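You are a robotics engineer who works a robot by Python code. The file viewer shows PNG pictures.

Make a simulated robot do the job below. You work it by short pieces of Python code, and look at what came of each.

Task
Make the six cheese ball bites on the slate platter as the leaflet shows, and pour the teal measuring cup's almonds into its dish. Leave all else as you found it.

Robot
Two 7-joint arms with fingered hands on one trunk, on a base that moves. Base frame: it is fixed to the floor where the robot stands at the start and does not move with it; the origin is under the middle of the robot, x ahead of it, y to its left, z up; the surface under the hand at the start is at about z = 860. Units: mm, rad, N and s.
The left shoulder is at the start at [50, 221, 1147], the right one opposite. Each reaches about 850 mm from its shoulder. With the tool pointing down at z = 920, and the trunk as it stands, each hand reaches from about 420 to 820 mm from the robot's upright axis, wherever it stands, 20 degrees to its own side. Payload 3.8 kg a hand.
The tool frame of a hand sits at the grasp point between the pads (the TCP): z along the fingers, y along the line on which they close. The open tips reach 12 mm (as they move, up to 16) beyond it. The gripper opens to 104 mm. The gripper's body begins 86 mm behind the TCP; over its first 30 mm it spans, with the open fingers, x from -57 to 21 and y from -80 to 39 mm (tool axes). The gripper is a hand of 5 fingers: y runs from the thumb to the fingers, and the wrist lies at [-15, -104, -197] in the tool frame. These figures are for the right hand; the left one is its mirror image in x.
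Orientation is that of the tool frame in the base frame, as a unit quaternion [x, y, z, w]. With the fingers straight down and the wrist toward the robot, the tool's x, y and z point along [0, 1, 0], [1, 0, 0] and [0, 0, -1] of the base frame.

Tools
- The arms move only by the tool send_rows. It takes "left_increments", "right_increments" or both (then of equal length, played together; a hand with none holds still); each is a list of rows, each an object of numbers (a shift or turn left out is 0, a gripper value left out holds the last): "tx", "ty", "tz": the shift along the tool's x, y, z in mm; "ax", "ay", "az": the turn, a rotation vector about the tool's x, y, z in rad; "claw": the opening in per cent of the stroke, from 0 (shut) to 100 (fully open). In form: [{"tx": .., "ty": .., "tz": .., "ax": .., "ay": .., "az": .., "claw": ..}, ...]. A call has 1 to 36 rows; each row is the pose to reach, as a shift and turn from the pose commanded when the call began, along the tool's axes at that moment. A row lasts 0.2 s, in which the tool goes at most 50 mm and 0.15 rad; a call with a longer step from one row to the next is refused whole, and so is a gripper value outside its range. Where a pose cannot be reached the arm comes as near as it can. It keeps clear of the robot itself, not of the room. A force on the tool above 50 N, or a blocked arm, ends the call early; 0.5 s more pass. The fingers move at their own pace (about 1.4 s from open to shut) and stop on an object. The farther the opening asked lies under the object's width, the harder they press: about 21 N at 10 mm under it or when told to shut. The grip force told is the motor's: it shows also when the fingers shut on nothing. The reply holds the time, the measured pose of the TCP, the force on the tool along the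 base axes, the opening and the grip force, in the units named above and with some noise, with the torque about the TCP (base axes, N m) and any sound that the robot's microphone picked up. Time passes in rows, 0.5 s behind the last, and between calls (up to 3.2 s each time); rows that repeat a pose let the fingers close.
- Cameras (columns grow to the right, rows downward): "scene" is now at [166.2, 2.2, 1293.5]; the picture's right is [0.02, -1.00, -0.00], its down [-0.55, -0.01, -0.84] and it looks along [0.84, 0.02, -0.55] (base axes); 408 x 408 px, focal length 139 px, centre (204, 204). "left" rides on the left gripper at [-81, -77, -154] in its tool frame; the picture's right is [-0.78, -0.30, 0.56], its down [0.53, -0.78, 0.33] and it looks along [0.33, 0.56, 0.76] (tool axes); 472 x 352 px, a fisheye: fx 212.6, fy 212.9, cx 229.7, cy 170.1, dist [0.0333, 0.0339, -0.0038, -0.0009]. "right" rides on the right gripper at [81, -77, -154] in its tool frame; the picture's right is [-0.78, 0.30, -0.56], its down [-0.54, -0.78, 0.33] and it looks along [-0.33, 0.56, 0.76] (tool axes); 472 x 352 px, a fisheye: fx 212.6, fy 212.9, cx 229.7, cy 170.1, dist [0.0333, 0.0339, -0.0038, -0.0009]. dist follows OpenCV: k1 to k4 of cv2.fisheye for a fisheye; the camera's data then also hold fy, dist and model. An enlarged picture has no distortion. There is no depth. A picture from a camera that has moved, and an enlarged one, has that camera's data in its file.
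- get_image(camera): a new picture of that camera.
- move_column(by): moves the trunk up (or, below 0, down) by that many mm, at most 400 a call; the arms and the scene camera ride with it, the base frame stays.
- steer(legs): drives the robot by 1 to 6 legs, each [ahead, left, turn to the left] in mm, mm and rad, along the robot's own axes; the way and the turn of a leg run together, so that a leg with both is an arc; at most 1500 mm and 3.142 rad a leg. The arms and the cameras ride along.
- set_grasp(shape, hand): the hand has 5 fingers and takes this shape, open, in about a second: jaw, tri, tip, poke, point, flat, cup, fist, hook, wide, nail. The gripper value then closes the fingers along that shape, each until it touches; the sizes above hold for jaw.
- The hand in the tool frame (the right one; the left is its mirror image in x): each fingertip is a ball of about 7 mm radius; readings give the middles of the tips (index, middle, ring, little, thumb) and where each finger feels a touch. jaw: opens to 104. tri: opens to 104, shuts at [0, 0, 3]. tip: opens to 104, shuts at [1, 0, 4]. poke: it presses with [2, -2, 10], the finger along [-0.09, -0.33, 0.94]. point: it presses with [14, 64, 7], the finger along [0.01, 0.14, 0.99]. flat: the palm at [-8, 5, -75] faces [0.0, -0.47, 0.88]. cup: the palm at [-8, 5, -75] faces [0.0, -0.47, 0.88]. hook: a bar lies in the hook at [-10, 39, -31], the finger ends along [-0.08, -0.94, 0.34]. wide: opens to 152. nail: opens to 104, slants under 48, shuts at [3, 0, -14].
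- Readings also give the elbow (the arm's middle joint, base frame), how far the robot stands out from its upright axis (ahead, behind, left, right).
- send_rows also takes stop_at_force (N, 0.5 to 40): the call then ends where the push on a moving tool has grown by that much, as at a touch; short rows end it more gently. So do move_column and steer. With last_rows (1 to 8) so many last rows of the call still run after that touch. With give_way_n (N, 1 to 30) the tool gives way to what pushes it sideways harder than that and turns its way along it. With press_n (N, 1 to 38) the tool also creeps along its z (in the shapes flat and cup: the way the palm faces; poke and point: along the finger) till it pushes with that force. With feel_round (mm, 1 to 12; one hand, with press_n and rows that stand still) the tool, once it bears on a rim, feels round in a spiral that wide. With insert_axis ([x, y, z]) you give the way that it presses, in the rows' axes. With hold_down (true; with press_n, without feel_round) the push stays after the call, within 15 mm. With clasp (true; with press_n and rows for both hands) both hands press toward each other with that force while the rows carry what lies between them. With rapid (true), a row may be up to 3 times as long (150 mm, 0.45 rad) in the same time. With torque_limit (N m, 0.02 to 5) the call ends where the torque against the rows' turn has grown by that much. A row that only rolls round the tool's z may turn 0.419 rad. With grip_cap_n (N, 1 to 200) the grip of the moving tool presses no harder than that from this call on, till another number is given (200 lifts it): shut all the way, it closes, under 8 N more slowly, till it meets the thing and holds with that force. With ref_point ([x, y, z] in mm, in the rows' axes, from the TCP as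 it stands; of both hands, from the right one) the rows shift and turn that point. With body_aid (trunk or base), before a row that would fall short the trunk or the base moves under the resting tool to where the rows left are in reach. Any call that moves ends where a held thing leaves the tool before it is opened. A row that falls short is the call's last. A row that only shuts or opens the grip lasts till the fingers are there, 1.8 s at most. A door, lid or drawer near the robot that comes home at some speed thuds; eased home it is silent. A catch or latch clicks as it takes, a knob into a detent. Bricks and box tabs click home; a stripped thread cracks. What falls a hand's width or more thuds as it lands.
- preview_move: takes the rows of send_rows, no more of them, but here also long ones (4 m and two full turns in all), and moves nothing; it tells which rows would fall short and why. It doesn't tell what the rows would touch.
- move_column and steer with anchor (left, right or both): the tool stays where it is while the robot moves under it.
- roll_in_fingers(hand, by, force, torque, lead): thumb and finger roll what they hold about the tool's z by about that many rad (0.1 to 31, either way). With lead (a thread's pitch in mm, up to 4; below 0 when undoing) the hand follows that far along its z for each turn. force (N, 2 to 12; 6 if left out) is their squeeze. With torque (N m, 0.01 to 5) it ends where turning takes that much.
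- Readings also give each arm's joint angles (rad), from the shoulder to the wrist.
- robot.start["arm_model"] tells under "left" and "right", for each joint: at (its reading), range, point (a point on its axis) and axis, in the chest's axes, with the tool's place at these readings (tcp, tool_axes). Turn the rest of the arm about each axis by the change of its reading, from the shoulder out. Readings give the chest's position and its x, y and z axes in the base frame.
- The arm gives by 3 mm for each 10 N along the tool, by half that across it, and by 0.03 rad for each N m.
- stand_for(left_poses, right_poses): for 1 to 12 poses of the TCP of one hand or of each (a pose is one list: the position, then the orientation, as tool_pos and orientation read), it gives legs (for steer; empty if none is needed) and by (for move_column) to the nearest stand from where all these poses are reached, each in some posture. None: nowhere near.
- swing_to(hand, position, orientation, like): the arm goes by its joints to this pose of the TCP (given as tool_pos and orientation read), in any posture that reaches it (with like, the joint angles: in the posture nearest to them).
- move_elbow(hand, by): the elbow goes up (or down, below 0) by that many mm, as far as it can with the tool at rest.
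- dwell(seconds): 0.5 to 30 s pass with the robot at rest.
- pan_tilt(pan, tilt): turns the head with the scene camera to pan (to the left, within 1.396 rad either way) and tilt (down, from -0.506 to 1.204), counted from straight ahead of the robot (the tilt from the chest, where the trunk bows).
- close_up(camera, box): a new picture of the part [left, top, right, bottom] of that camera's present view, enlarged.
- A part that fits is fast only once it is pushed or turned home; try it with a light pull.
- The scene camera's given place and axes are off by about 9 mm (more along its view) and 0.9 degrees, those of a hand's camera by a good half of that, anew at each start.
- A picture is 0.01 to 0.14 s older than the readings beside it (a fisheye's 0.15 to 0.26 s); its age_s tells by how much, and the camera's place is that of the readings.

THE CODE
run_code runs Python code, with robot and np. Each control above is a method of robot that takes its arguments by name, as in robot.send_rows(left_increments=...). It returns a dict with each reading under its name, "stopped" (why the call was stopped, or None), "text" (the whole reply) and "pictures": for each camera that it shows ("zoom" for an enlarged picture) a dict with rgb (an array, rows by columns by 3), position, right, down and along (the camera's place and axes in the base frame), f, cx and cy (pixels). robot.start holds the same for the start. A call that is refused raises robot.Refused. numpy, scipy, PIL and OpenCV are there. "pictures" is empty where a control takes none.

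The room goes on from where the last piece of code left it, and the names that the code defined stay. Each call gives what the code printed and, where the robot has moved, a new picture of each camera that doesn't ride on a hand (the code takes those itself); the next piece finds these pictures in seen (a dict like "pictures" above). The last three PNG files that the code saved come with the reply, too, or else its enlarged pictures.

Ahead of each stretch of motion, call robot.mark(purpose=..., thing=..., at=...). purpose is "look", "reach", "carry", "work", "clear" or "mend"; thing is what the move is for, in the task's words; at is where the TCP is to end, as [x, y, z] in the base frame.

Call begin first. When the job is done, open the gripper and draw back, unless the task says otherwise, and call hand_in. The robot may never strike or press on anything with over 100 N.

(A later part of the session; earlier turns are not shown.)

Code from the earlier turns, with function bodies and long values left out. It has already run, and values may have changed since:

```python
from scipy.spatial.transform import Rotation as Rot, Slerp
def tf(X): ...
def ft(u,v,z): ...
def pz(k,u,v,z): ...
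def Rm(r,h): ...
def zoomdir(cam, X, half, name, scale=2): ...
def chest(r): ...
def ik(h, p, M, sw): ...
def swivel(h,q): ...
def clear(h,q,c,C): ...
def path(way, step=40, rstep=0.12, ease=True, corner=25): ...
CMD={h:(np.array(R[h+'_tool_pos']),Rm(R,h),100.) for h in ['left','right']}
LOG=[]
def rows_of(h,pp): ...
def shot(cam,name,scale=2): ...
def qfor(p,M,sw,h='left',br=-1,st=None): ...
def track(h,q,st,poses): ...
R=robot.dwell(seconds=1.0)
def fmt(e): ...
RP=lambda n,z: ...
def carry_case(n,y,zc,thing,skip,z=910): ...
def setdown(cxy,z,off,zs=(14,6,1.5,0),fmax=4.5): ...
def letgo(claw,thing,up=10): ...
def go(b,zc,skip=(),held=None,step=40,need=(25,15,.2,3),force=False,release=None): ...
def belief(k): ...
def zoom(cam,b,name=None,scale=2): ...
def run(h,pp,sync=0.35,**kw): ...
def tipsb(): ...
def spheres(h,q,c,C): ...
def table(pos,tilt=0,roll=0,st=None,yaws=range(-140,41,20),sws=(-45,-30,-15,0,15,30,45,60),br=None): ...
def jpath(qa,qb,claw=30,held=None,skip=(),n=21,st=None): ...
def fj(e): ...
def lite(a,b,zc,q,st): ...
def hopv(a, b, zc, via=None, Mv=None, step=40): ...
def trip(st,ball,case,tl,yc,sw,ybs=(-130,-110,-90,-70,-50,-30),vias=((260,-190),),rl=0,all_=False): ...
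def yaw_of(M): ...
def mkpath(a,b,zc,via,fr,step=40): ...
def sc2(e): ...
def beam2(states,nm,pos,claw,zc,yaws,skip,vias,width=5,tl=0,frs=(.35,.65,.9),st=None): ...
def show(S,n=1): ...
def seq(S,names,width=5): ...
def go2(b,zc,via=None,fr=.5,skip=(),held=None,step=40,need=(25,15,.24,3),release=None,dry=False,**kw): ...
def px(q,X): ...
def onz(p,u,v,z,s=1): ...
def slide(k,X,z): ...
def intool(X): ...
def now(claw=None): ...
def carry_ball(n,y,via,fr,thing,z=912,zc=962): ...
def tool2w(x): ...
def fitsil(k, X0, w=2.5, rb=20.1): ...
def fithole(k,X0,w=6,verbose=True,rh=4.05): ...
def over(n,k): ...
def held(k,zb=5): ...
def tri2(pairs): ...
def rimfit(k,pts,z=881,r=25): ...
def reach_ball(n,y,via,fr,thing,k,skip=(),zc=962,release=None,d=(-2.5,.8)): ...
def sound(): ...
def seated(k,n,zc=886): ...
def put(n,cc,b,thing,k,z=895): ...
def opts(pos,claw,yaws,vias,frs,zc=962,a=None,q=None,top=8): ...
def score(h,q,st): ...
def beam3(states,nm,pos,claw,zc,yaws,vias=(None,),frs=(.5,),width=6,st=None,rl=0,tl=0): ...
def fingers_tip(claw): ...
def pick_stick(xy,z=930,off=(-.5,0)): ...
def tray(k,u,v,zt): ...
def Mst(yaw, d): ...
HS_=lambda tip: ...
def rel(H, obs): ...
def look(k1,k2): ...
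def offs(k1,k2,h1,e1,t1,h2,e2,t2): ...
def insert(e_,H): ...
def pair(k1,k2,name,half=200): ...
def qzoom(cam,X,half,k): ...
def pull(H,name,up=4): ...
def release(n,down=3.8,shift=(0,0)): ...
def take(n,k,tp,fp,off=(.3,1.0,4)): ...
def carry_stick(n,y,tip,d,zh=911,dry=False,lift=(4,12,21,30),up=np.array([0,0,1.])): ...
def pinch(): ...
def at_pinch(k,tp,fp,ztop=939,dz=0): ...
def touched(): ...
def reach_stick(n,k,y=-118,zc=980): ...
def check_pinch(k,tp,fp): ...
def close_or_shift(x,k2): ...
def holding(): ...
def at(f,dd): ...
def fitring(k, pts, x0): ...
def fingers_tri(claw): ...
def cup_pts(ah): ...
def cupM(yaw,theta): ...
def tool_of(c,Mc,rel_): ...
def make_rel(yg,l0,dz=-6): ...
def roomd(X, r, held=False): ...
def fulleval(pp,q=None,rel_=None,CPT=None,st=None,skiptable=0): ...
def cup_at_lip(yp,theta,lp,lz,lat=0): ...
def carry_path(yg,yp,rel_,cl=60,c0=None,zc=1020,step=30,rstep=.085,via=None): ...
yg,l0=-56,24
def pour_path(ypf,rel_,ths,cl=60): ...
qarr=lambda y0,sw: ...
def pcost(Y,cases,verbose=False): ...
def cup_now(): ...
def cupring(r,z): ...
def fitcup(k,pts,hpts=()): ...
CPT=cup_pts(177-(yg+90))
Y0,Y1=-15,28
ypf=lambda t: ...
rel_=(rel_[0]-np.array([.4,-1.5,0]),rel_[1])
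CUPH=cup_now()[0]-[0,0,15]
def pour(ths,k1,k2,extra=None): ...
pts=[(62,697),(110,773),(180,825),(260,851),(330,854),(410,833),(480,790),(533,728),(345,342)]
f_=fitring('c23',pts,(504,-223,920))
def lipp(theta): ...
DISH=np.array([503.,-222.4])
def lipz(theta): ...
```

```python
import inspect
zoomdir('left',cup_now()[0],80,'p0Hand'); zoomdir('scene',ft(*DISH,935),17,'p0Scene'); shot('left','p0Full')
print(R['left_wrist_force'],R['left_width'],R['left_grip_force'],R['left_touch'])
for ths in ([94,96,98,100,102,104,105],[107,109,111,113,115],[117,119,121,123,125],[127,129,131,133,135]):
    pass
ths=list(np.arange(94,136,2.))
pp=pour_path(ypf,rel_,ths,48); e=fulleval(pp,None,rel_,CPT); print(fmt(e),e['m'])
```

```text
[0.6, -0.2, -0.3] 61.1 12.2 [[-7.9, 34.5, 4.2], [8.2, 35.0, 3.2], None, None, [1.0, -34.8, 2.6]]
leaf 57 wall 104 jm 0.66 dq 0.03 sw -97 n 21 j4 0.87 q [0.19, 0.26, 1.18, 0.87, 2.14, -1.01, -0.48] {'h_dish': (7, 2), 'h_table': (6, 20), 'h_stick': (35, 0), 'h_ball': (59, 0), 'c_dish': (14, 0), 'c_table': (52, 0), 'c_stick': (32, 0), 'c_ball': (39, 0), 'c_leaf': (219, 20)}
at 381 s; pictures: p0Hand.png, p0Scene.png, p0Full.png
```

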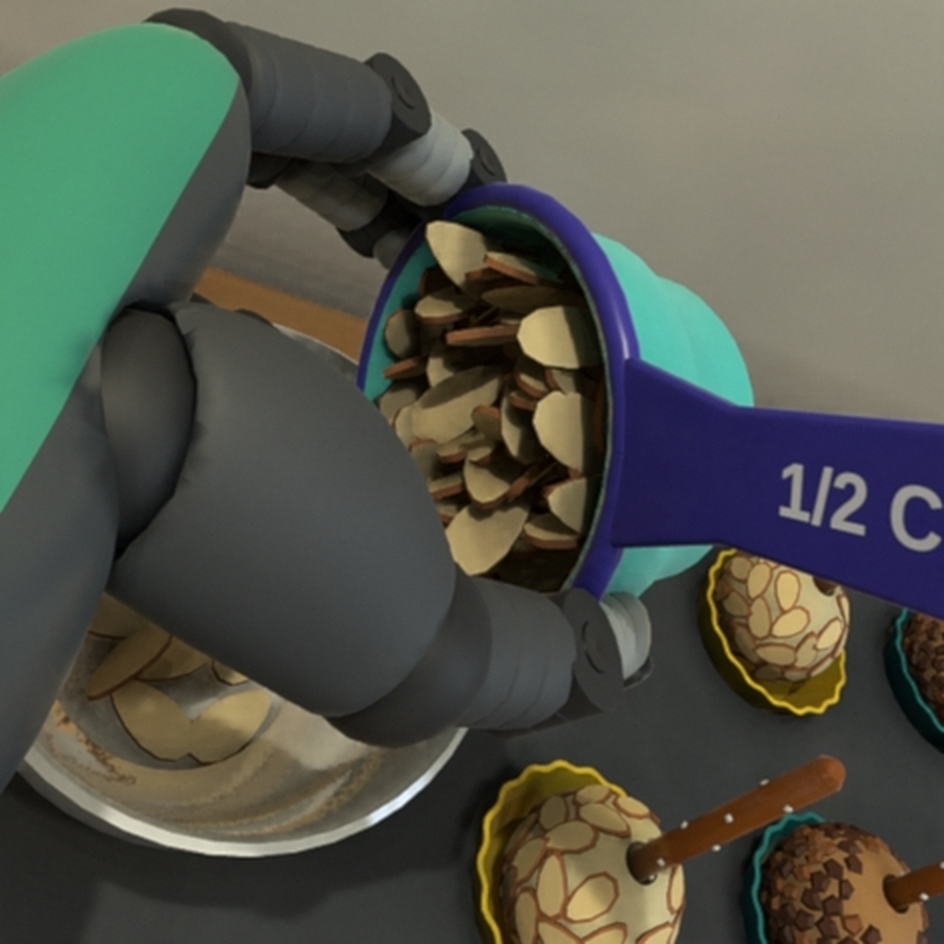

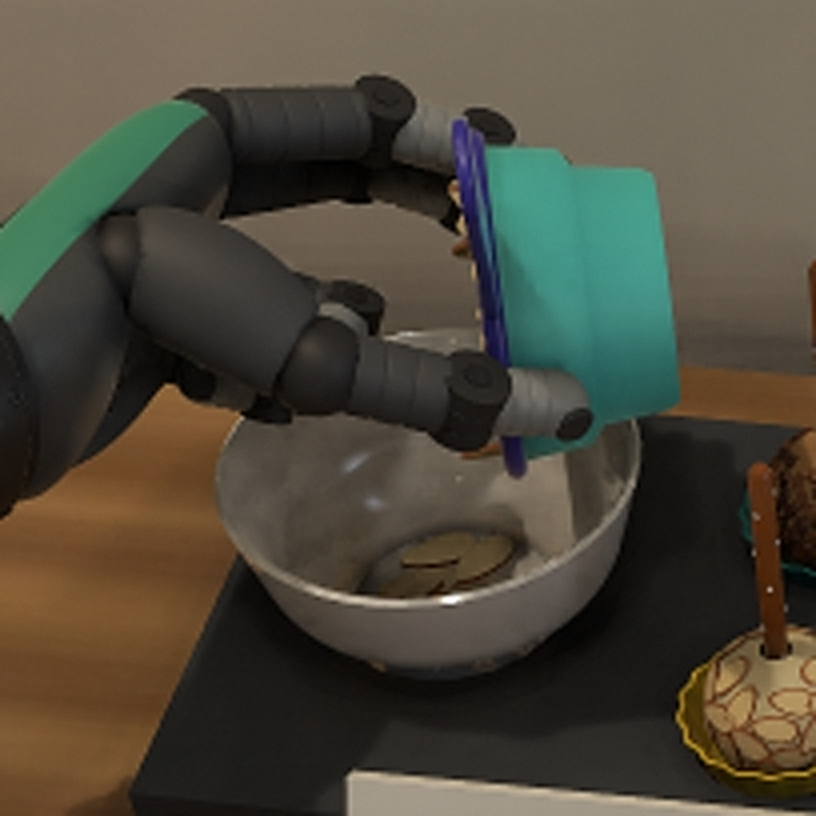

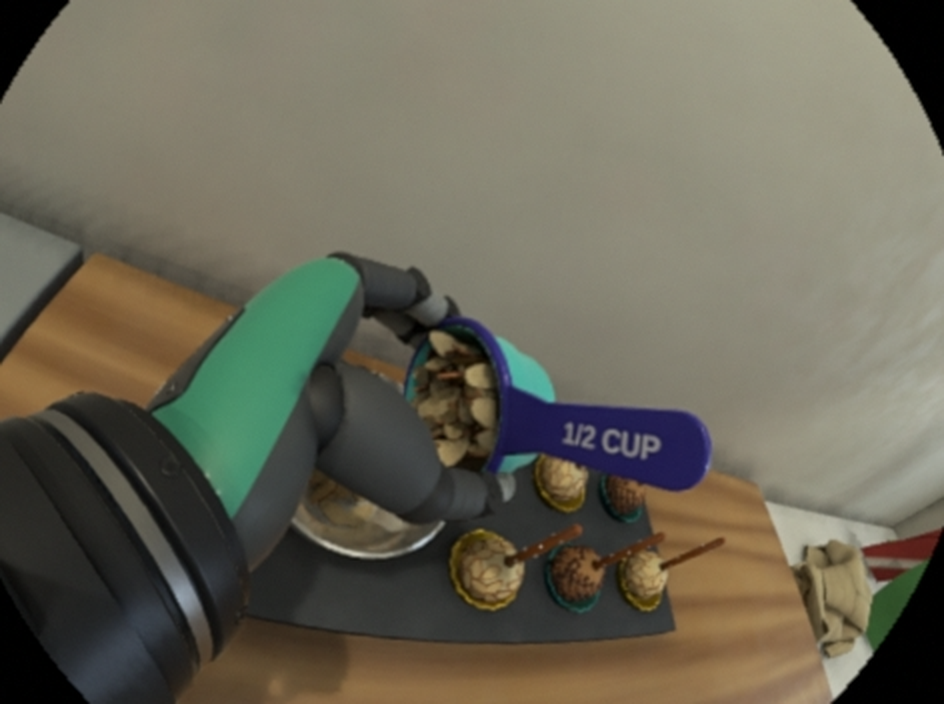

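```python
robot.mark(purpose='work',thing='almonds',at=[float(x) for x in pour_path(ypf,rel_,[105],48)[0][0]])
pour([93,94.5,96,97.5,99,100.5,102,103.5,104.5,105],'p1Hand','p1Scene')
```

```text
leaf 94 wall 104 jm 0.80 dq 0.02 sw -75 n 10 j4 0.98 q [0.04, 0.4, 0.92, 0.98, 1.83, -0.84, -0.3] {'h_dish': (7, 3), 'c_dish': (13, 0)}
t=383.6 stop=None tcp [ 510.51 -239.13  976.1 ] err [ 1.7  -0.18 -1.63] rot [-0.08  0.48  1.44] yaw 24.3 F [-0.3, 0.3, -0.4] w 61.1 g 12.1 sw -75 clr [ 93.9  111.78] q [0.04, 0.4, 0.93, 0.98, 1.83, -0.85, -0.3] H 1357.5
    left_touch : [[-8.2, 33.8, 3.7], [8.0, 35.0, 2.9], None, None, [1.1, -33.9, 2.3]]
at 384 s; pictures: scene, p1Hand.png, p1Scene.png
```

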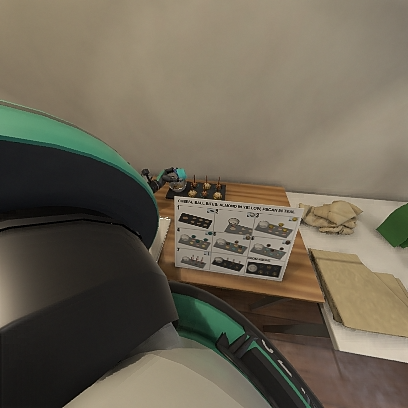

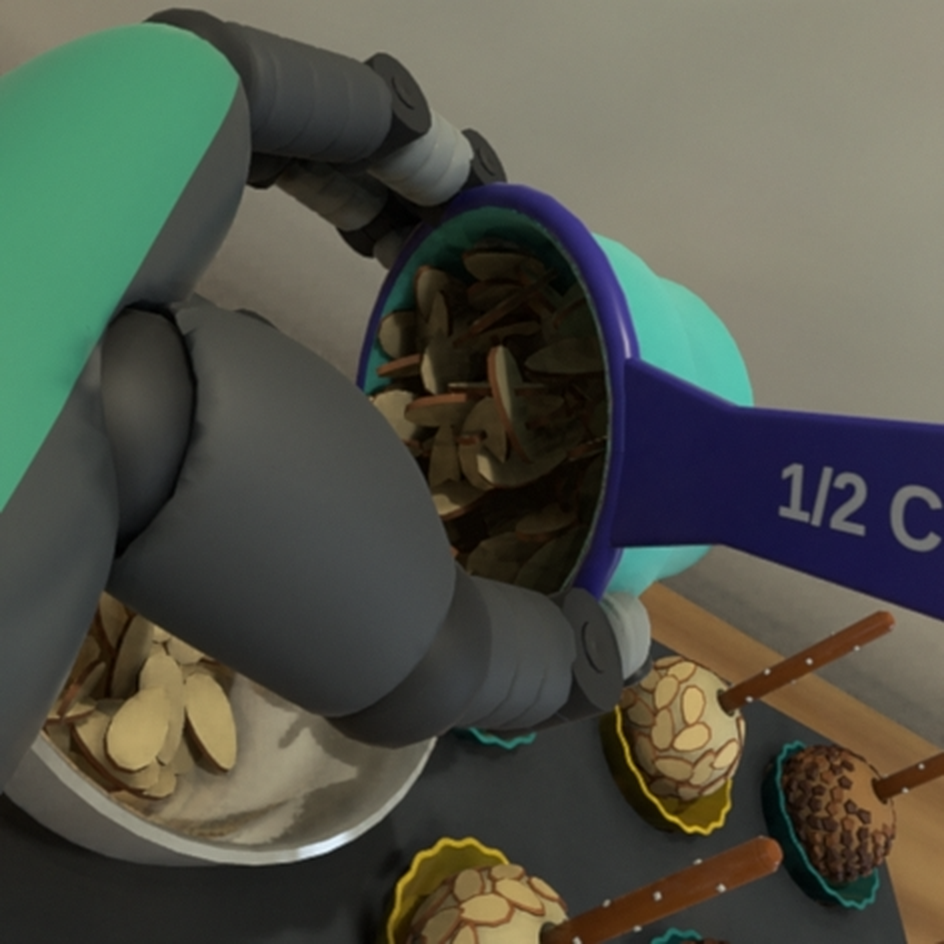

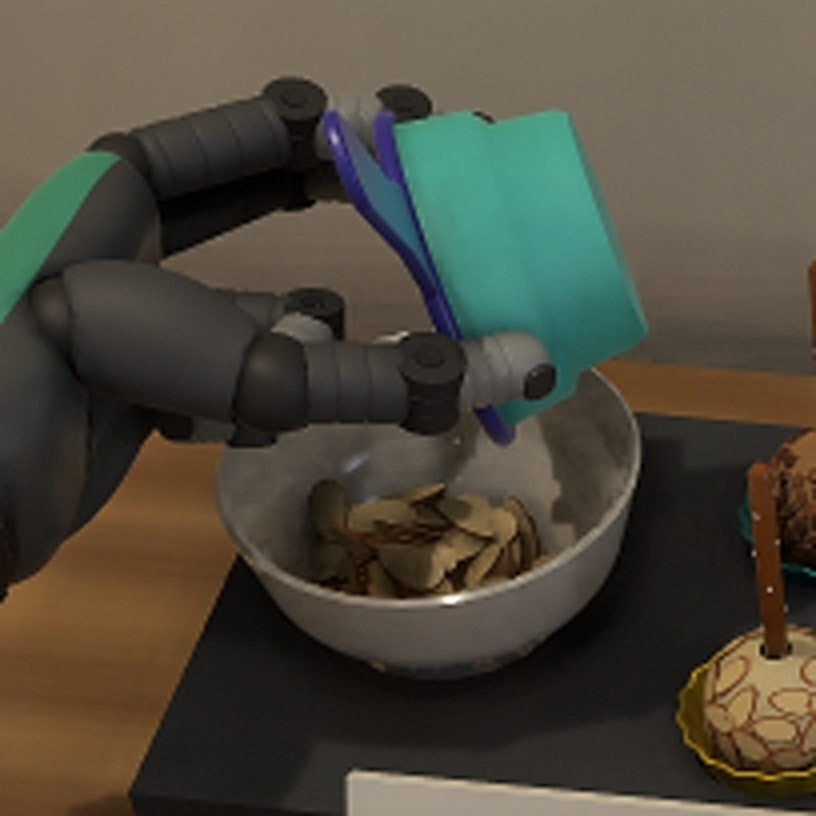

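```python
def lipp(theta): return np.interp(theta,[72,76,82,95,105,115,135],[-11.6,-19,-22,-22,-20,-22,-22])
ths=[106,107.5,109,110.5,112,113.5,115,116.3,117]
robot.mark(purpose='work',thing='almonds',at=[float(x) for x in pour_path(ypf,rel_,[117],48)[0][0]])
pour(ths,'p2Hand','p2Scene')
```

```text
leaf 76 wall 112 jm 0.74 dq 0.02 sw -84 n 9 j4 0.92 q [0.11, 0.34, 1.04, 0.92, 1.96, -0.91, -0.4] {'h_dish': (7, 0)}
t=386.4 stop=None tcp [ 506.78 -232.67  991.4 ] err [-0.33  0.34  0.66] rot [-1.9  -4.16 -0.41] yaw 28.7 F [-0.3, 0.2, -1.0] w 61.1 g 12.1 sw -85 clr [ 76.24 118.94] q [0.11, 0.34, 1.04, 0.92, 1.96, -0.92, -0.4] H 1357.5
    left_touch : [[-8.0, 34.2, 3.7], [8.2, 34.5, 3.0], None, None, [1.1, -34.1, 2.0]]
at 387 s; pictures: scene, p2Hand.png, p2Scene.png
```

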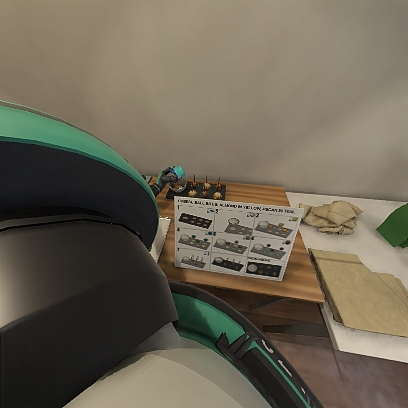

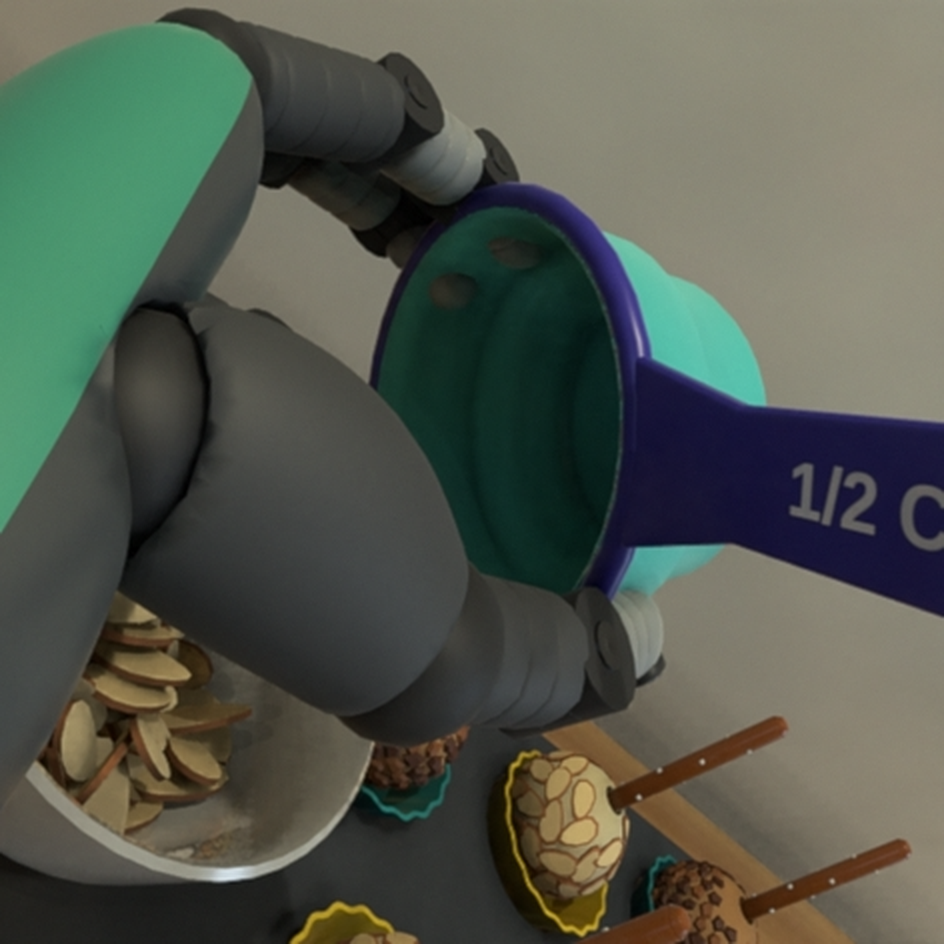

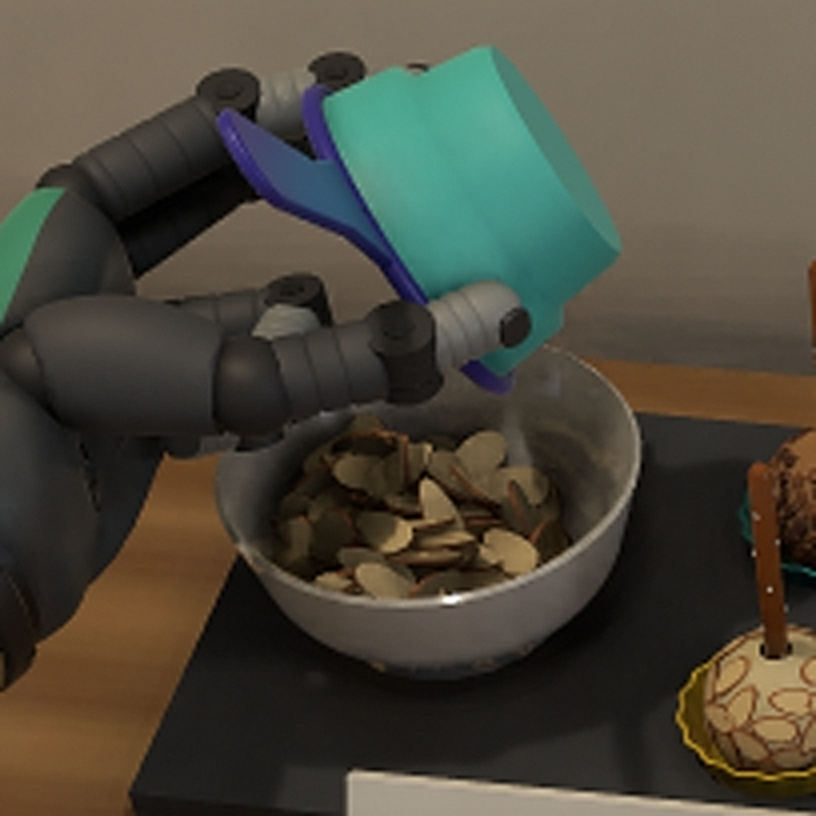

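```python
from PIL import Image
def bright(name,out,g=.55):
    a=np.asarray(Image.open(name+'.png').convert('RGB'))/255.; Image.fromarray((255*a**g).astype(np.uint8)).save(out+'.png')
zoomdir('left',cup_now()[0],42,'t1'); zoomdir('scene',ft(*DISH,900),34,'t2'); shot('left','t3')
bright('t1','p3Cup'); bright('t2','p3Scene',.8); bright('t3','p3Full',.8)
print(R['text'])
```

```text
time_s: 386.4
left_tool_pos: [917.5, 96.4, 991.4]
left_orientation: [0.237, 0.645, -0.25, 0.683]
left_wrist_force: [-0.3, 0.2, -1.0]
left_torque: [0.0, -0.01, 0.0]
left_width: 61.1
left_grip_force: 12.1
left_shape: tri
left_fingertips: [[-8.7, 37.9, 5.0], [8.0, 38.6, 3.9], [25.3, -5.3, -65.3], [36.4, -5.9, -70.8], [-0.3, -38.9, 4.0]]
left_touch: [[-8.0, 34.2, 3.7], [8.2, 34.5, 3.0], -, -, [1.1, -34.1, 2.0]]
left_joint angles: [0.11, 0.337, 1.044, 0.915, 1.958, -0.918, -0.4]
left_elbow: [490.0, -77.0, 1090.2]
right_tool_pos: [768.8, -795.8, 1246.6]
right_orientation: [0.803, 0.595, -0.001, -0.001]
right_wrist_force: [-0.3, -0.5, 0.0]
right_torque: [0.03, -0.01, 0.0]
right_width: 103.9
right_grip_force: 0.0
right_shape: jaw
right_fingertips: [[5.7, 57.7, 2.7], [-10.1, 59.9, 4.5], [-28.3, 58.9, -0.3], [-42.8, 56.8, -19.3], [0.5, -59.0, 2.1]]
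right_joint angles: [1.272, 1.033, -0.949, 1.813, -2.049, 1.452, -2.48]
right_elbow: [374.8, -876.4, 1323.5]
left joints allow a turn about the tool's z of: [0.349, -1.92]
trunk travel left (down, up): [-426.0, 30.0]
robot x, y, heading: [340.3, -389.7, -0.295]
stands out: [607.0, 387.0, 709.0, 536.0]
chest position: [310.8, -377.3, 1357.5]
chest axes: [[0.9564, -0.2919, -0.0032], [0.2919, 0.9565, 0.0], [0.0031, -0.0009, 1.0]]
head pan, tilt: [0.799, 0.848]
stops so far: 4
at 387 s; pictures: p3Cup.png, p3Scene.png, p3Full.png
```

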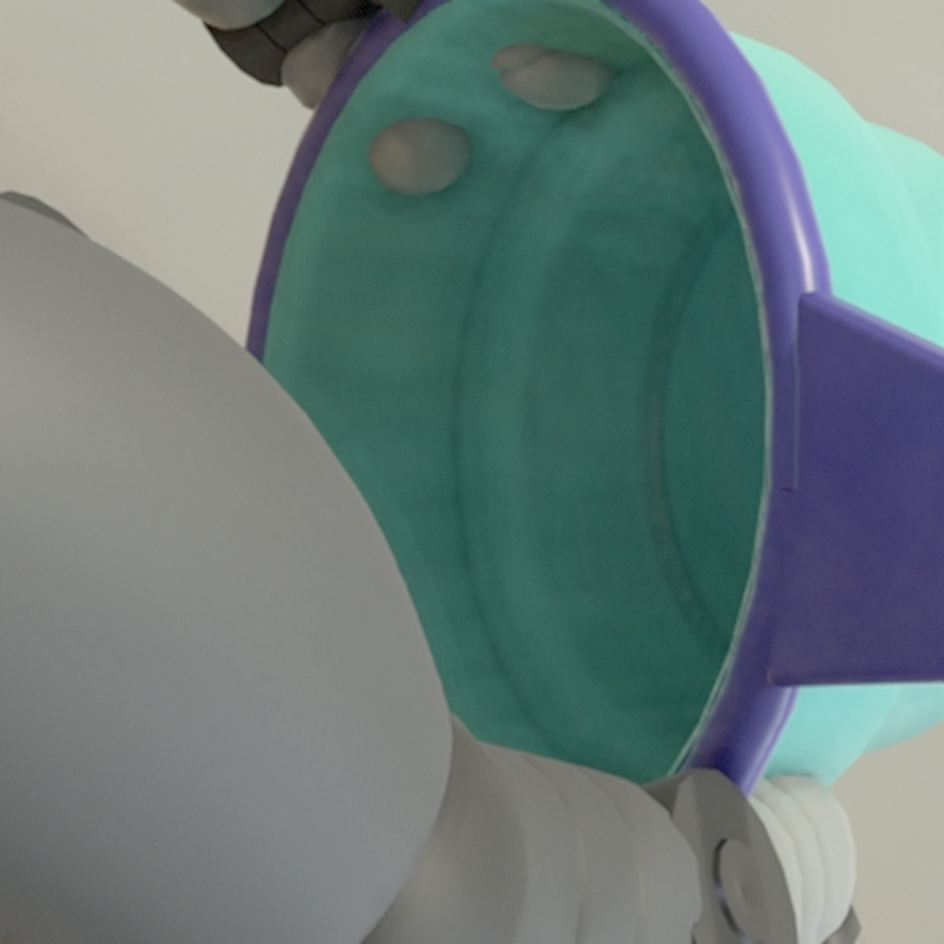

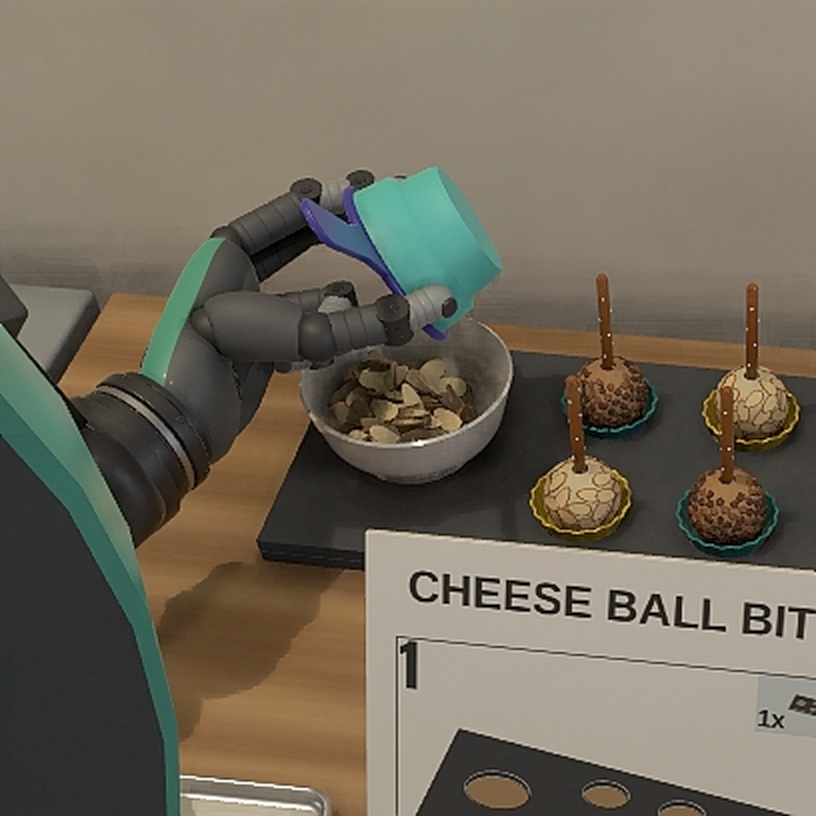

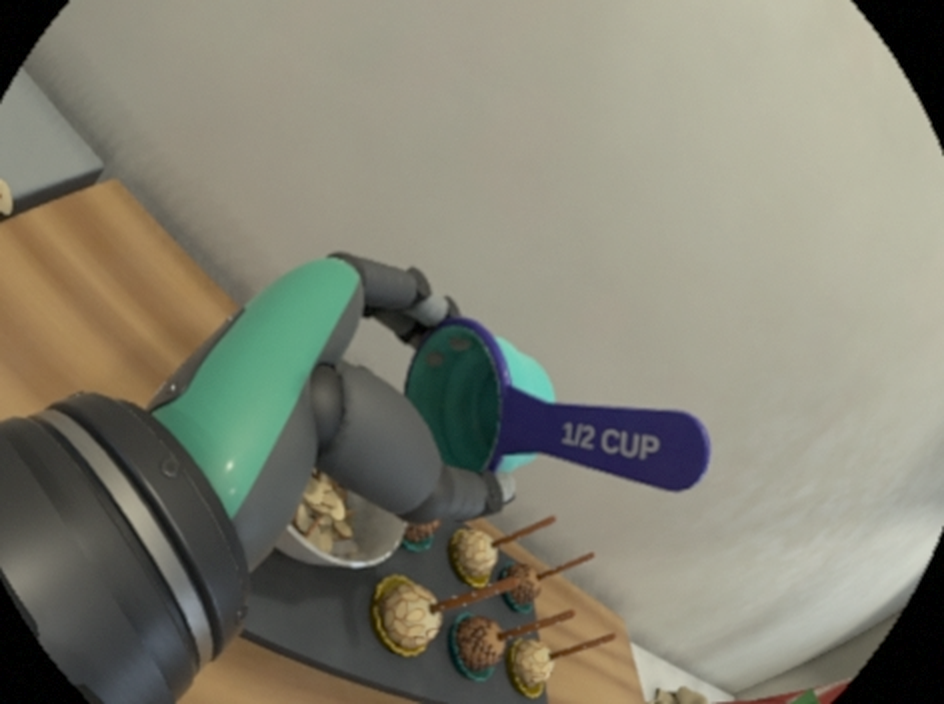

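```python
c_now,Mc_now=cup_now(); print(tf(c_now), tf(CUPH), yg)
c1,_=cup_at_lip(Y0,0,0,1025); print(tf(c1))
def unt(cend,yend,n=18):
    out=[]
    w=np.ones(n); w[0]=.5; w[-1]=.35; w[-2]=.75; s=np.cumsum(w)/w.sum()
    for x in s:
        t=117*(1-x); y=ypf(117)+(yend-ypf(117))*x
        c=c_now+(cend-c_now)*x; c[2]=c_now[2]+(cend[2]-c_now[2])*min(1,x*1.6)
        out.append((*tool_of(c,cupM(y,t),rel_),48))
    return out
pp=unt(c1,Y0); e=fulleval(pp,None,rel_,CPT); print(fmt(e),e['m'])
print([round(float((Rot.from_matrix(a[1]).inv()*Rot.from_matrix(b[1])).magnitude()),3) for a,b in zip(pp[:-1],pp[1:])])
```

```text
[ 505.41 -226.86  985.56] [ 491.24 -649.47  901.72] -56
[ 493.42 -258.14 1025.  ]
leaf 84 wall 103 jm 0.75 dq 0.11 sw -12 n 18 j4 0.97 q [-0.17, 1.2, 0.04, 1.66, 0.5, -1.09, 0.54] {'h_dish': (14, 0), 'h_table': (42, 0), 'h_stick': (51, 17), 'h_ball': (86, 0), 'c_dish': (39, 0), 'c_table': (78, 0), 'c_stick': (36, 15), 'c_ball': (67, 0), 'c_leaf': (176, 17)}
[0.131, 0.131, 0.131, 0.131, 0.131, 0.131, 0.131, 0.131, 0.131, 0.131, 0.131, 0.131, 0.131, 0.131, 0.131, 0.098, 0.046]
at 387 s; pictures: none, as the robot has not moved
```

```python
q_end=e['Q'][-1]
def back_path(c1,y1,zend,zc=1025,step=32,rstep=.09):
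    c0=CUPH; f=lambda t,z,r:(*tool_of(np.array([*(c0+(c1-c0)*t)[:2],z]),cupM(yg+(y1-yg)*r,0),rel_),48)
    return path([f(1,c1[2],1),f(.25,zc,.2),f(.1,zc-15,.05),f(0,c0[2]+55,0),f(0,zend,0)],step=step,rstep=rstep,corner=18)
bp=back_path(c1,Y0,CUPH[2]+14)
e2=fulleval(bp,q_end,rel_,CPT); print('as is',fmt(e2),e2['m'])
for sw in (5,15,25,35):
    q_=qfor(pp[-1][0],pp[-1][1],sw); e2=fulleval(bp,q_,rel_,CPT); print(sw,fmt(e2),e2['m'])
```

```text
as is leaf -21 wall 107 jm 0.77 dq 0.13 sw -45 n 16 j4 0.86 q [0.76, 0.37, -0.68, 0.86, 0.3, -0.73, -0.04] {'h_dish': (86, 0), 'h_table': (34, 15), 'h_stick': (44, 0), 'h_ball': (99, 0), 'c_dish': (62, 0), 'c_table': (14, 15), 'c_stick': (21, 1), 'c_ball': (79, 0), 'c_leaf': (136, 15)}
5 leaf -19 wall 107 jm 0.79 dq 0.13 sw -41 n 16 j4 0.86 q [0.78, 0.39, -0.75, 0.86, 0.33, -0.73, 0.0] {'h_dish': (86, 0), 'h_table': (34, 15), 'h_stick': (44, 0), 'h_ball': (99, 0), 'c_dish': (62, 0), 'c_table': (14, 15), 'c_stick': (21, 1), 'c_ball': (79, 0), 'c_leaf': (136, 15)}
15 leaf 39 wall 107 jm 0.83 dq 0.13 sw -0 n 16 j4 0.86 q [1.09, 0.52, -1.52, 0.86, 0.67, -0.59, 0.39] {'h_dish': (86, 0), 'h_table': (34, 15), 'h_stick': (44, 0), 'h_ball': (99, 0), 'c_dish': (62, 0), 'c_table': (14, 15), 'c_stick': (21, 1), 'c_ball': (79, 0), 'c_leaf': (136, 15)}
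25 leaf 42 wall 107 jm 0.01 dq 0.13 sw 55 n 16 j4 1.46 q [-1.14, 2.56, 0.36, 1.58, 0.65, -0.43, 1.36] {'h_dish': (86, 0), 'h_table': (34, 15), 'h_stick': (44, 0), 'h_ball': (99, 0), 'c_dish': (62, 0), 'c_table': (14, 15), 'c_stick': (21, 1), 'c_ball': (79, 0), 'c_leaf': (136, 15)}
35 leaf 42 wall 107 jm 0.01 dq 0.12 sw 55 n 16 j4 1.46 q [-1.14, 2.56, 0.36, 1.58, 0.65, -0.43, 1.36] {'h_dish': (86, 0), 'h_table': (34, 15), 'h_stick': (44, 0), 'h_ball': (99, 0), 'c_dish': (62, 0), 'c_table': (14, 15), 'c_stick': (21, 1), 'c_ball': (79, 0), 'c_leaf': (136, 15)}
at 387 s; pictures: none, as the robot has not moved
```

```python
st=chest(R); c_,C_=st
def qnear(p,M,sw,q0):
    o=ik('left',C_.T@(np.array(p)-c_),C_.T@M,np.radians(sw)); return min(o,key=lambda q:np.abs(q-q0).max()) if len(o) else None
q_=q_end
def elb(q):
    X,r=spheres('left',q,*st); return X
for sw in range(-10,45,5):
    q_=qnear(pp[-1][0],pp[-1][1],sw,q_); e2=fulleval(bp,q_,rel_,CPT); print(sw,np.round(q_,2),'|',fmt(e2))
for l in LOG[-14:]:
    print(np.round(l[1],2),len(l[2]),round(float(np.degrees(swivel('left',l[1])))),np.round(tf(l[3]['left_tool_pos'])),np.round(l[3]['left_elbow']))
```

```text
-10 [-0.18  1.22  0.02  1.66  0.51 -1.08  0.56] | leaf -21 wall 107 jm 0.77 dq 0.13 sw -44 n 16 j4 0.86 q [0.76, 0.37, -0.69, 0.86, 0.3, -0.73, -0.03]
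-5 [-0.18  1.29 -0.03  1.66  0.55 -1.05  0.62] | leaf -21 wall 107 jm 0.78 dq 0.13 sw -43 n 16 j4 0.86 q [0.77, 0.38, -0.71, 0.86, 0.31, -0.73, -0.02]
0 [-0.16  1.36 -0.11  1.66  0.58 -1.02  0.68] | leaf -20 wall 107 jm 0.79 dq 0.13 sw -42 n 16 j4 0.86 q [0.77, 0.38, -0.73, 0.86, 0.32, -0.73, -0.01]
5 [-0.1   1.42 -0.22  1.66  0.61 -0.98  0.74] | leaf -19 wall 107 jm 0.79 dq 0.13 sw -41 n 16 j4 0.86 q [0.78, 0.39, -0.75, 0.86, 0.33, -0.73, 0.0]
10 [ 0.11  1.49 -0.48  1.66  0.64 -0.95  0.8 ] | leaf -16 wall 107 jm 0.81 dq 0.13 sw -37 n 16 j4 0.86 q [0.8, 0.41, -0.82, 0.86, 0.36, -0.72, 0.04]
15 [ 1.07  1.53 -1.5   1.66  0.66 -0.91  0.86] | leaf 39 wall 107 jm 0.83 dq 0.13 sw -0 n 16 j4 0.86 q [1.09, 0.52, -1.52, 0.86, 0.67, -0.59, 0.39]
20 [-1.    1.65  0.52  1.66  0.69 -0.87  0.93] | leaf 42 wall 107 jm 0.01 dq 0.13 sw 55 n 16 j4 1.46 q [-1.14, 2.56, 0.36, 1.58, 0.65, -0.43, 1.36]
25 [-0.77  1.71  0.24  1.66  0.71 -0.83  0.99] | leaf 42 wall 107 jm 0.01 dq 0.13 sw 55 n 16 j4 1.46 q [-1.14, 2.56, 0.36, 1.58, 0.65, -0.43, 1.36]
30 [-0.7   1.78  0.11  1.66  0.73 -0.79  1.05] | leaf 42 wall 107 jm 0.01 dq 0.13 sw 55 n 16 j4 1.46 q [-1.14, 2.56, 0.36, 1.58, 0.65, -0.43, 1.36]
35 [-0.68  1.85  0.04  1.66  0.74 -0.75  1.12] | leaf 42 wall 107 jm 0.01 dq 0.12 sw 55 n 16 j4 1.46 q [-1.14, 2.56, 0.36, 1.58, 0.65, -0.43, 1.36]
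40 [-0.68  1.91 -0.02  1.66  0.75 -0.71  1.18] | leaf 42 wall 107 jm 0.01 dq 0.10 sw 55 n 16 j4 1.46 q [-1.14, 2.56, 0.36, 1.58, 0.65, -0.43, 1.36]
[ 0.09  1.47 -0.71  1.47  2.45 -0.93 -1.84] 13 23 [ 469. -312.  976.] [ 534.   84. 1300.]
[ 0.24  1.41 -0.64  1.23  2.3  -0.69 -1.16] 13 13 [ 468. -316.  949.] [ 536.   80. 1285.]
[ 0.26  1.36 -0.67  1.24  2.17 -0.63 -1.1 ] 2 12 [ 467. -315.  952.] [ 536.   78. 1291.]
[ 0.25  1.38 -0.67  1.25  2.18 -0.63 -1.1 ] 7 12 [ 466. -319.  984.] [ 531.   87. 1314.]
[ 0.24  1.46 -0.65  1.34  2.18 -0.63 -1.03] 10 14 [ 479. -561.  999.] [ 618.  -23. 1218.]
[ 1.46  0.96 -1.93  1.45  0.77 -0.66  0.58] 7 16 [ 488. -652.  925.] [ 693. -133. 1277.]
[ 1.3   0.54 -1.91  0.94  0.83 -0.54  0.58] 5 19 [ 490. -650.  894.] [ 689. -150. 1253.]
[ 1.23  0.48 -1.9   0.82  0.82 -0.48  0.58] 7 19 [ 489. -649.  909.] [ 691. -141. 1265.]
[ 1.27  0.51 -1.94  0.88  0.83 -0.5   0.6 ] 21 20 [ 488. -259.  982.] [ 545.   80. 1336.]
[-0.14  1.03  0.06  1.61  0.38 -1.08  0.46] 12 -21 [ 504. -264.  967.] [ 479.   42. 1176.]
[-0.17  0.87  0.37  1.38  0.92 -0.87  0.36] 17 -34 [ 509. -253.  972.] [ 461.    9. 1136.]
[-0.14  0.66  0.63  1.22  1.38 -0.77  0.11] 16 -49 [ 511. -251.  968.] [ 467.  -36. 1106.]
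[-0.03  0.48  0.8   1.06  1.67 -0.79 -0.17] 10 -65 [ 511. -239.  976.] [ 481.  -56. 1097.]
[ 0.04  0.4   0.93  0.98  1.83 -0.85 -0.3 ] 9 -75 [ 507. -233.  991.] [ 490.  -77. 1090.]
at 387 s; pictures: none, as the robot has not moved
```

```python
sws=[-60,-45,-30,-15,0,10,20,30]
print('   v    z ',sws)
for p,M,_ in bp[::1]:
    row=[]
    for sw in sws:
        q=qfor(p,M,sw)
        row.append('  -  ' if q is None else '%4d/%.1f'%(clear('left',q,*st)[0],q[1]))
    print(np.round(tf(p)[1:]),' '.join(row))
```

```text
v    z  [-60, -45, -30, -15, 0, 10, 20, 30]
[-277. 1017.]   45/0.6   72/0.8   96/1.0  115/1.2  119/1.4  118/1.5  118/1.5  117/1.8
[-308. 1017.]   30/0.6   59/0.8   85/1.0  105/1.2  117/1.4  116/1.5  115/1.4  115/1.8
[-339. 1017.]   17/0.6   48/0.8   75/1.0   98/1.2  114/1.3  114/1.4  113/1.4  113/1.9
[-371. 1017.]    5/0.5   37/0.7   67/0.9   92/1.1  113/1.3  112/1.4  112/1.3  112/1.9
[-402. 1017.]   -3/0.5   28/0.7   59/0.9   87/1.1  109/1.3  109/1.3  109/1.2  109/1.2
[-433. 1017.]  -15/0.5   19/0.7   54/0.9   85/1.1  104/1.2  104/1.2  104/1.2  104/1.1
[-464. 1017.]  -17/0.5   12/0.7   48/0.9   82/1.1  100/1.2  100/1.2  100/1.1  100/1.0
[-496. 1017.]  -23/0.5    6/0.7   46/0.9   81/1.0   96/1.1   96/1.1   96/1.0   96/1.0
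[-527. 1017.]  -21/0.5    4/0.7   42/0.8   81/1.0   92/1.0   92/1.0   92/1.0   92/0.9
[-558. 1015.]  -18/0.5   -4/0.6   34/0.8   70/0.9   89/0.9   89/0.9   89/0.9   89/0.8
[-588. 1008.]  -19/0.4  -14/0.6   21/0.7   58/0.8   86/0.9   86/0.9   86/0.8   86/0.8
[-615.  995.]  -20/0.4  -15/0.5   12/0.7   47/0.7   83/0.8   83/0.8   83/0.7   83/0.7
[-634.  970.]  -22/0.3  -18/0.5    6/0.6   35/0.7   69/0.7   79/0.7   80/0.7   80/0.6
[-648.  943.]  -28/0.3  -19/0.4    4/0.5   27/0.6   56/0.6   75/0.6   76/0.6   76/0.5
[-649.  919.]  -35/0.3  -21/0.4   -2/0.5   20/0.5   44/0.5   61/0.5   72/0.5   72/0.5
[-649.  908.]  -36/0.3  -21/0.4   -5/0.4   17/0.5   39/0.5   55/0.5   70/0.5   71/0.5
at 387 s; pictures: none, as the robot has not moved
```

```python
for l in LOG[-10:]:
    Q=track('left',l[1],st,[(p,M) for p,M,_ in l[2]]); qa=np.array(l[3]['left_joint angles'])
    print(len(l[2]),'pred sw',round(float(np.degrees(swivel('left',Q[-1])))),'real',round(float(np.degrees(swivel('left',qa)))),np.round(Q[-1]-qa,2))
e2=fulleval(bp,q_end,rel_,CPT)
for (p,M,_),q in zip(bp,e2['Q']): print(np.round(tf(p)[1:]),round(float(np.degrees(swivel('left',q)))),round(float(clear('left',q,*st)[0])))
```

```text
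10 pred sw -21 real -21 [ 0.01 -0.   -0.02 -0.01 -0.    0.01  0.01]
7 pred sw 19 real 19 [-0.   -0.01  0.   -0.01 -0.    0.   -0.  ]
5 pred sw 20 real 19 [ 0.   -0.01 -0.02 -0.02  0.    0.01  0.01]
7 pred sw 18 real 20 [-0.02 -0.01  0.04 -0.02 -0.01 -0.01 -0.02]
21 pred sw 21 real 20 [ 0.08 -0.02 -0.08 -0.02  0.01  0.01 -0.  ]
12 pred sw -33 real -34 [-0.01  0.   -0.    0.    0.01  0.01  0.  ]
17 pred sw -49 real -49 [-0.01 -0.   -0.    0.    0.01  0.01  0.  ]
16 pred sw -64 real -65 [ 0.    0.   -0.01 -0.    0.    0.01 -0.  ]
10 pred sw -75 real -75 [-0.  0. -0. -0.  0.  0. -0.]
9 pred sw -84 real -85 [-0.   -0.   -0.01  0.    0.    0.01 -0.  ]
[-277. 1017.] -13 117
[-308. 1017.] -16 104
[-339. 1017.] -20 92
[-371. 1017.] -23 79
[-402. 1017.] -26 68
[-433. 1017.] -29 55
[-464. 1017.] -32 44
[-496. 1017.] -35 34
[-527. 1017.] -37 24
[-558. 1015.] -39 11
[-588. 1008.] -41 -4
[-615.  995.] -42 -10
[-634.  970.] -43 -16
[-648.  943.] -44 -19
[-649.  919.] -45 -21
[-649.  908.] -45 -21
at 387 s; pictures: none, as the robot has not moved
```

```python
zc=1030
cmid=ft(492.5,-410,zc); ymid=Y0+(yg-Y0)*.40
def unt2(n=21):
    out=[]; w=np.ones(n); w[0]=.5; w[-1]=.35; w[-2]=.75; s=np.cumsum(w)/w.sum(); ss=lambda x:(lambda y:y*y*(3-2*y))(np.clip(x,0,1))
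    for x in s:
        a=min(1,x/.86); t=117*(1-a); y=ypf(117)+(ymid-ypf(117))*x
        b=np.clip((x-.35)/.65,0,1); b=b*b*(1.6-.6*b)
        c=c_now+(cmid-c_now)*b; c[2]=c_now[2]+(zc-c_now[2])*min(1,x*2.4)
        out.append((*tool_of(c,cupM(y,t),rel_),48))
    return out
pp=unt2(); e=fulleval(pp,None,rel_,CPT); print(fmt(e),e['m'])
rs=[float((Rot.from_matrix(a[1]).inv()*Rot.from_matrix(b[1])).magnitude()) for a,b in zip([CMD['left']]+pp[:-1],pp)]; ds=[float(np.linalg.norm(a[0]-b[0])) for a,b in zip([CMD['left']]+pp[:-1],pp)]
print(np.round(rs,3),np.round(ds))
ok=max(rs)<.148 and e['leaf']>40 and min(v[0] for v in e['m'].values())>8 and e['jm']>.3 and e['dq']<.25
print(ok)
if ok:
    robot.mark(purpose='carry',thing='teal measuring cup',at=[float(x) for x in pp[-1][0]])
    run('left',pp,sync=0.3)
    zoomdir('scene',ft(500,-300,900),40,'u1Scene'); shot('left','u1Hand')
```

```text
leaf 68 wall 95 jm 0.75 dq 0.14 sw -26 n 21 j4 0.97 q [0.31, 0.98, -0.34, 1.65, 0.42, -1.16, 0.34] {'h_dish': (15, 0), 'h_table': (42, 0), 'h_stick': (48, 17), 'h_ball': (87, 0), 'c_dish': (40, 0), 'c_table': (78, 0), 'c_stick': (25, 15), 'c_ball': (68, 0), 'c_leaf': (160, 20)}
[0.07 0.13 0.13 0.13 0.13 0.13 0.13 0.13 0.13 0.13 0.13 0.13 0.13 0.13 0.13 0.13 0.13 0.07 0.05 0.04 0.02] [ 2.  5.  5.  5.  5.  4.  4.  5.  5.  7.  9. 12. 14. 15. 17. 18. 19. 20. 20. 15.  7.]
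True
Traceback (most recent call last):
  File "code244", line 18, in <module>
    run('left',pp,sync=0.3)
    ~~~^^^^^^^^^^^^^^^^^^^^
  File "code94", line 9, in run
    def run(h,pp,sync=0.35,**kw): return _run(h,pp,sync=sync,**kw)
                                         ~~~~^^^^^^^^^^^^^^^^^^^^^
  File "code40", line 3, in run
    q0=np.array(R[h+'_joint angles']); R=robot.send_rows(**{h+'_increments':rows_of(h,pp)},**kw); LOG.append((h,q0,pp,R))
                                                                            ~~~~~~~^^^^^^
  File "code20", line 30, in rows_of
    p0,M0,_=CMD[h]; return [row(R,h,p,M,c,p0,M0) for p,M,c in pp]
                            ~~~^^^^^^^^^^^^^^^^^
TypeError: 'list' object is not callable
at 387 s; pictures: none, as the robot has not moved
```

```python
import linecache,re
defs={}
for k,v in list(linecache.cache.items()):
    if k.startswith('code'):
        src=''.join(v[2]) if len(v)>2 else ''
        for m_ in re.finditer(r'^def (\w+)\(',src,re.M): defs.setdefault(m_.group(1),[]).append(k)
print([ (n_,ks) for n_,ks in defs.items() if not callable(globals().get(n_))])
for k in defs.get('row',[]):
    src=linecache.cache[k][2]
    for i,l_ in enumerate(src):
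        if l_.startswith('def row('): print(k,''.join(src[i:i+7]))
```

```text
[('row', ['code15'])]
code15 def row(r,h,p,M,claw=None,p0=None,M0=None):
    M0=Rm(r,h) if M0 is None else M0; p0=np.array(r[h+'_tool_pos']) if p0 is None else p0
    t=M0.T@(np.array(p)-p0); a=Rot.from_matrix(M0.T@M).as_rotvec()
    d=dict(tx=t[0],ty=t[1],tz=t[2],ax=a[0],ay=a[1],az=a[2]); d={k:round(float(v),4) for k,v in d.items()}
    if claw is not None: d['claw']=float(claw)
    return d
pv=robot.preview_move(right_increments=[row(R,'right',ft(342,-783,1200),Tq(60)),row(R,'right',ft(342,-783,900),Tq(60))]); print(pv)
at 387 s; pictures: none, as the robot has not moved
```

```python
def row(r,h,p,M,claw=None,p0=None,M0=None):
    M0=Rm(r,h) if M0 is None else M0; p0=np.array(r[h+'_tool_pos']) if p0 is None else p0
    t=M0.T@(np.array(p)-p0); a=Rot.from_matrix(M0.T@M).as_rotvec()
    d=dict(tx=t[0],ty=t[1],tz=t[2],ax=a[0],ay=a[1],az=a[2]); d={k:round(float(v),4) for k,v in d.items()}
    if claw is not None: d['claw']=float(claw)
    return d
rr=rows_of('left',pp); print(rr[0],rr[-1],np.round(tf(CMD['left'][0]),1),np.round(tf(pp[-1][0]),1))
pv=robot.preview_move(left_increments=rr); print(pv['text'][:400])
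robot.mark(purpose='carry',thing='teal measuring cup',at=[float(x) for x in pp[-1][0]])
run('left',pp,sync=0.3)
zoomdir('scene',ft(500,-300,900),40,'u1Scene'); shot('left','u1Hand')
```

```text
{'tx': -2.3202, 'ty': -0.1679, 'tz': 0.4006, 'ax': 0.0267, 'ay': 0.0615, 'az': -0.0009, 'claw': 48.0} {'tx': -23.3187, 'ty': -100.3795, 'tz': 149.4612, 'ax': 0.7019, 'ay': 1.8233, 'az': 1.0197, 'claw': 48.0} [ 507.  -232.9  990.9] [ 490.2 -410.9 1022.2]
every row is in reach
left fingertips at the last pose, as now bent (base frame): [[1001.0, -89.0, 1015.0], [1006.0, -74.0, 1022.0], [960.0, -79.0, 1092.0], [962.0, -70.0, 1101.0], [928.0, -68.0, 1020.0]]
t=391.8 stop=None tcp [ 490.69 -412.98 1022.  ] err [ 0.53 -2.03 -0.15] rot [-1.65 -4.32 -1.82] yaw -31.5 F [-0.6, -0.2, -1.0] w 60.7 g 12.7 sw -26 clr [ 68.7  106.83] q [0.31, 1.0, -0.34, 1.66, 0.42, -1.16, 0.34] H 1355.2
    left_touch : [[-8.4, 33.5, 3.6], [8.2, 34.3, 2.8], None, None, [1.4, -34.0, 1.9]]
at 392 s; pictures: scene, u1Scene.png, u1Hand.png
```

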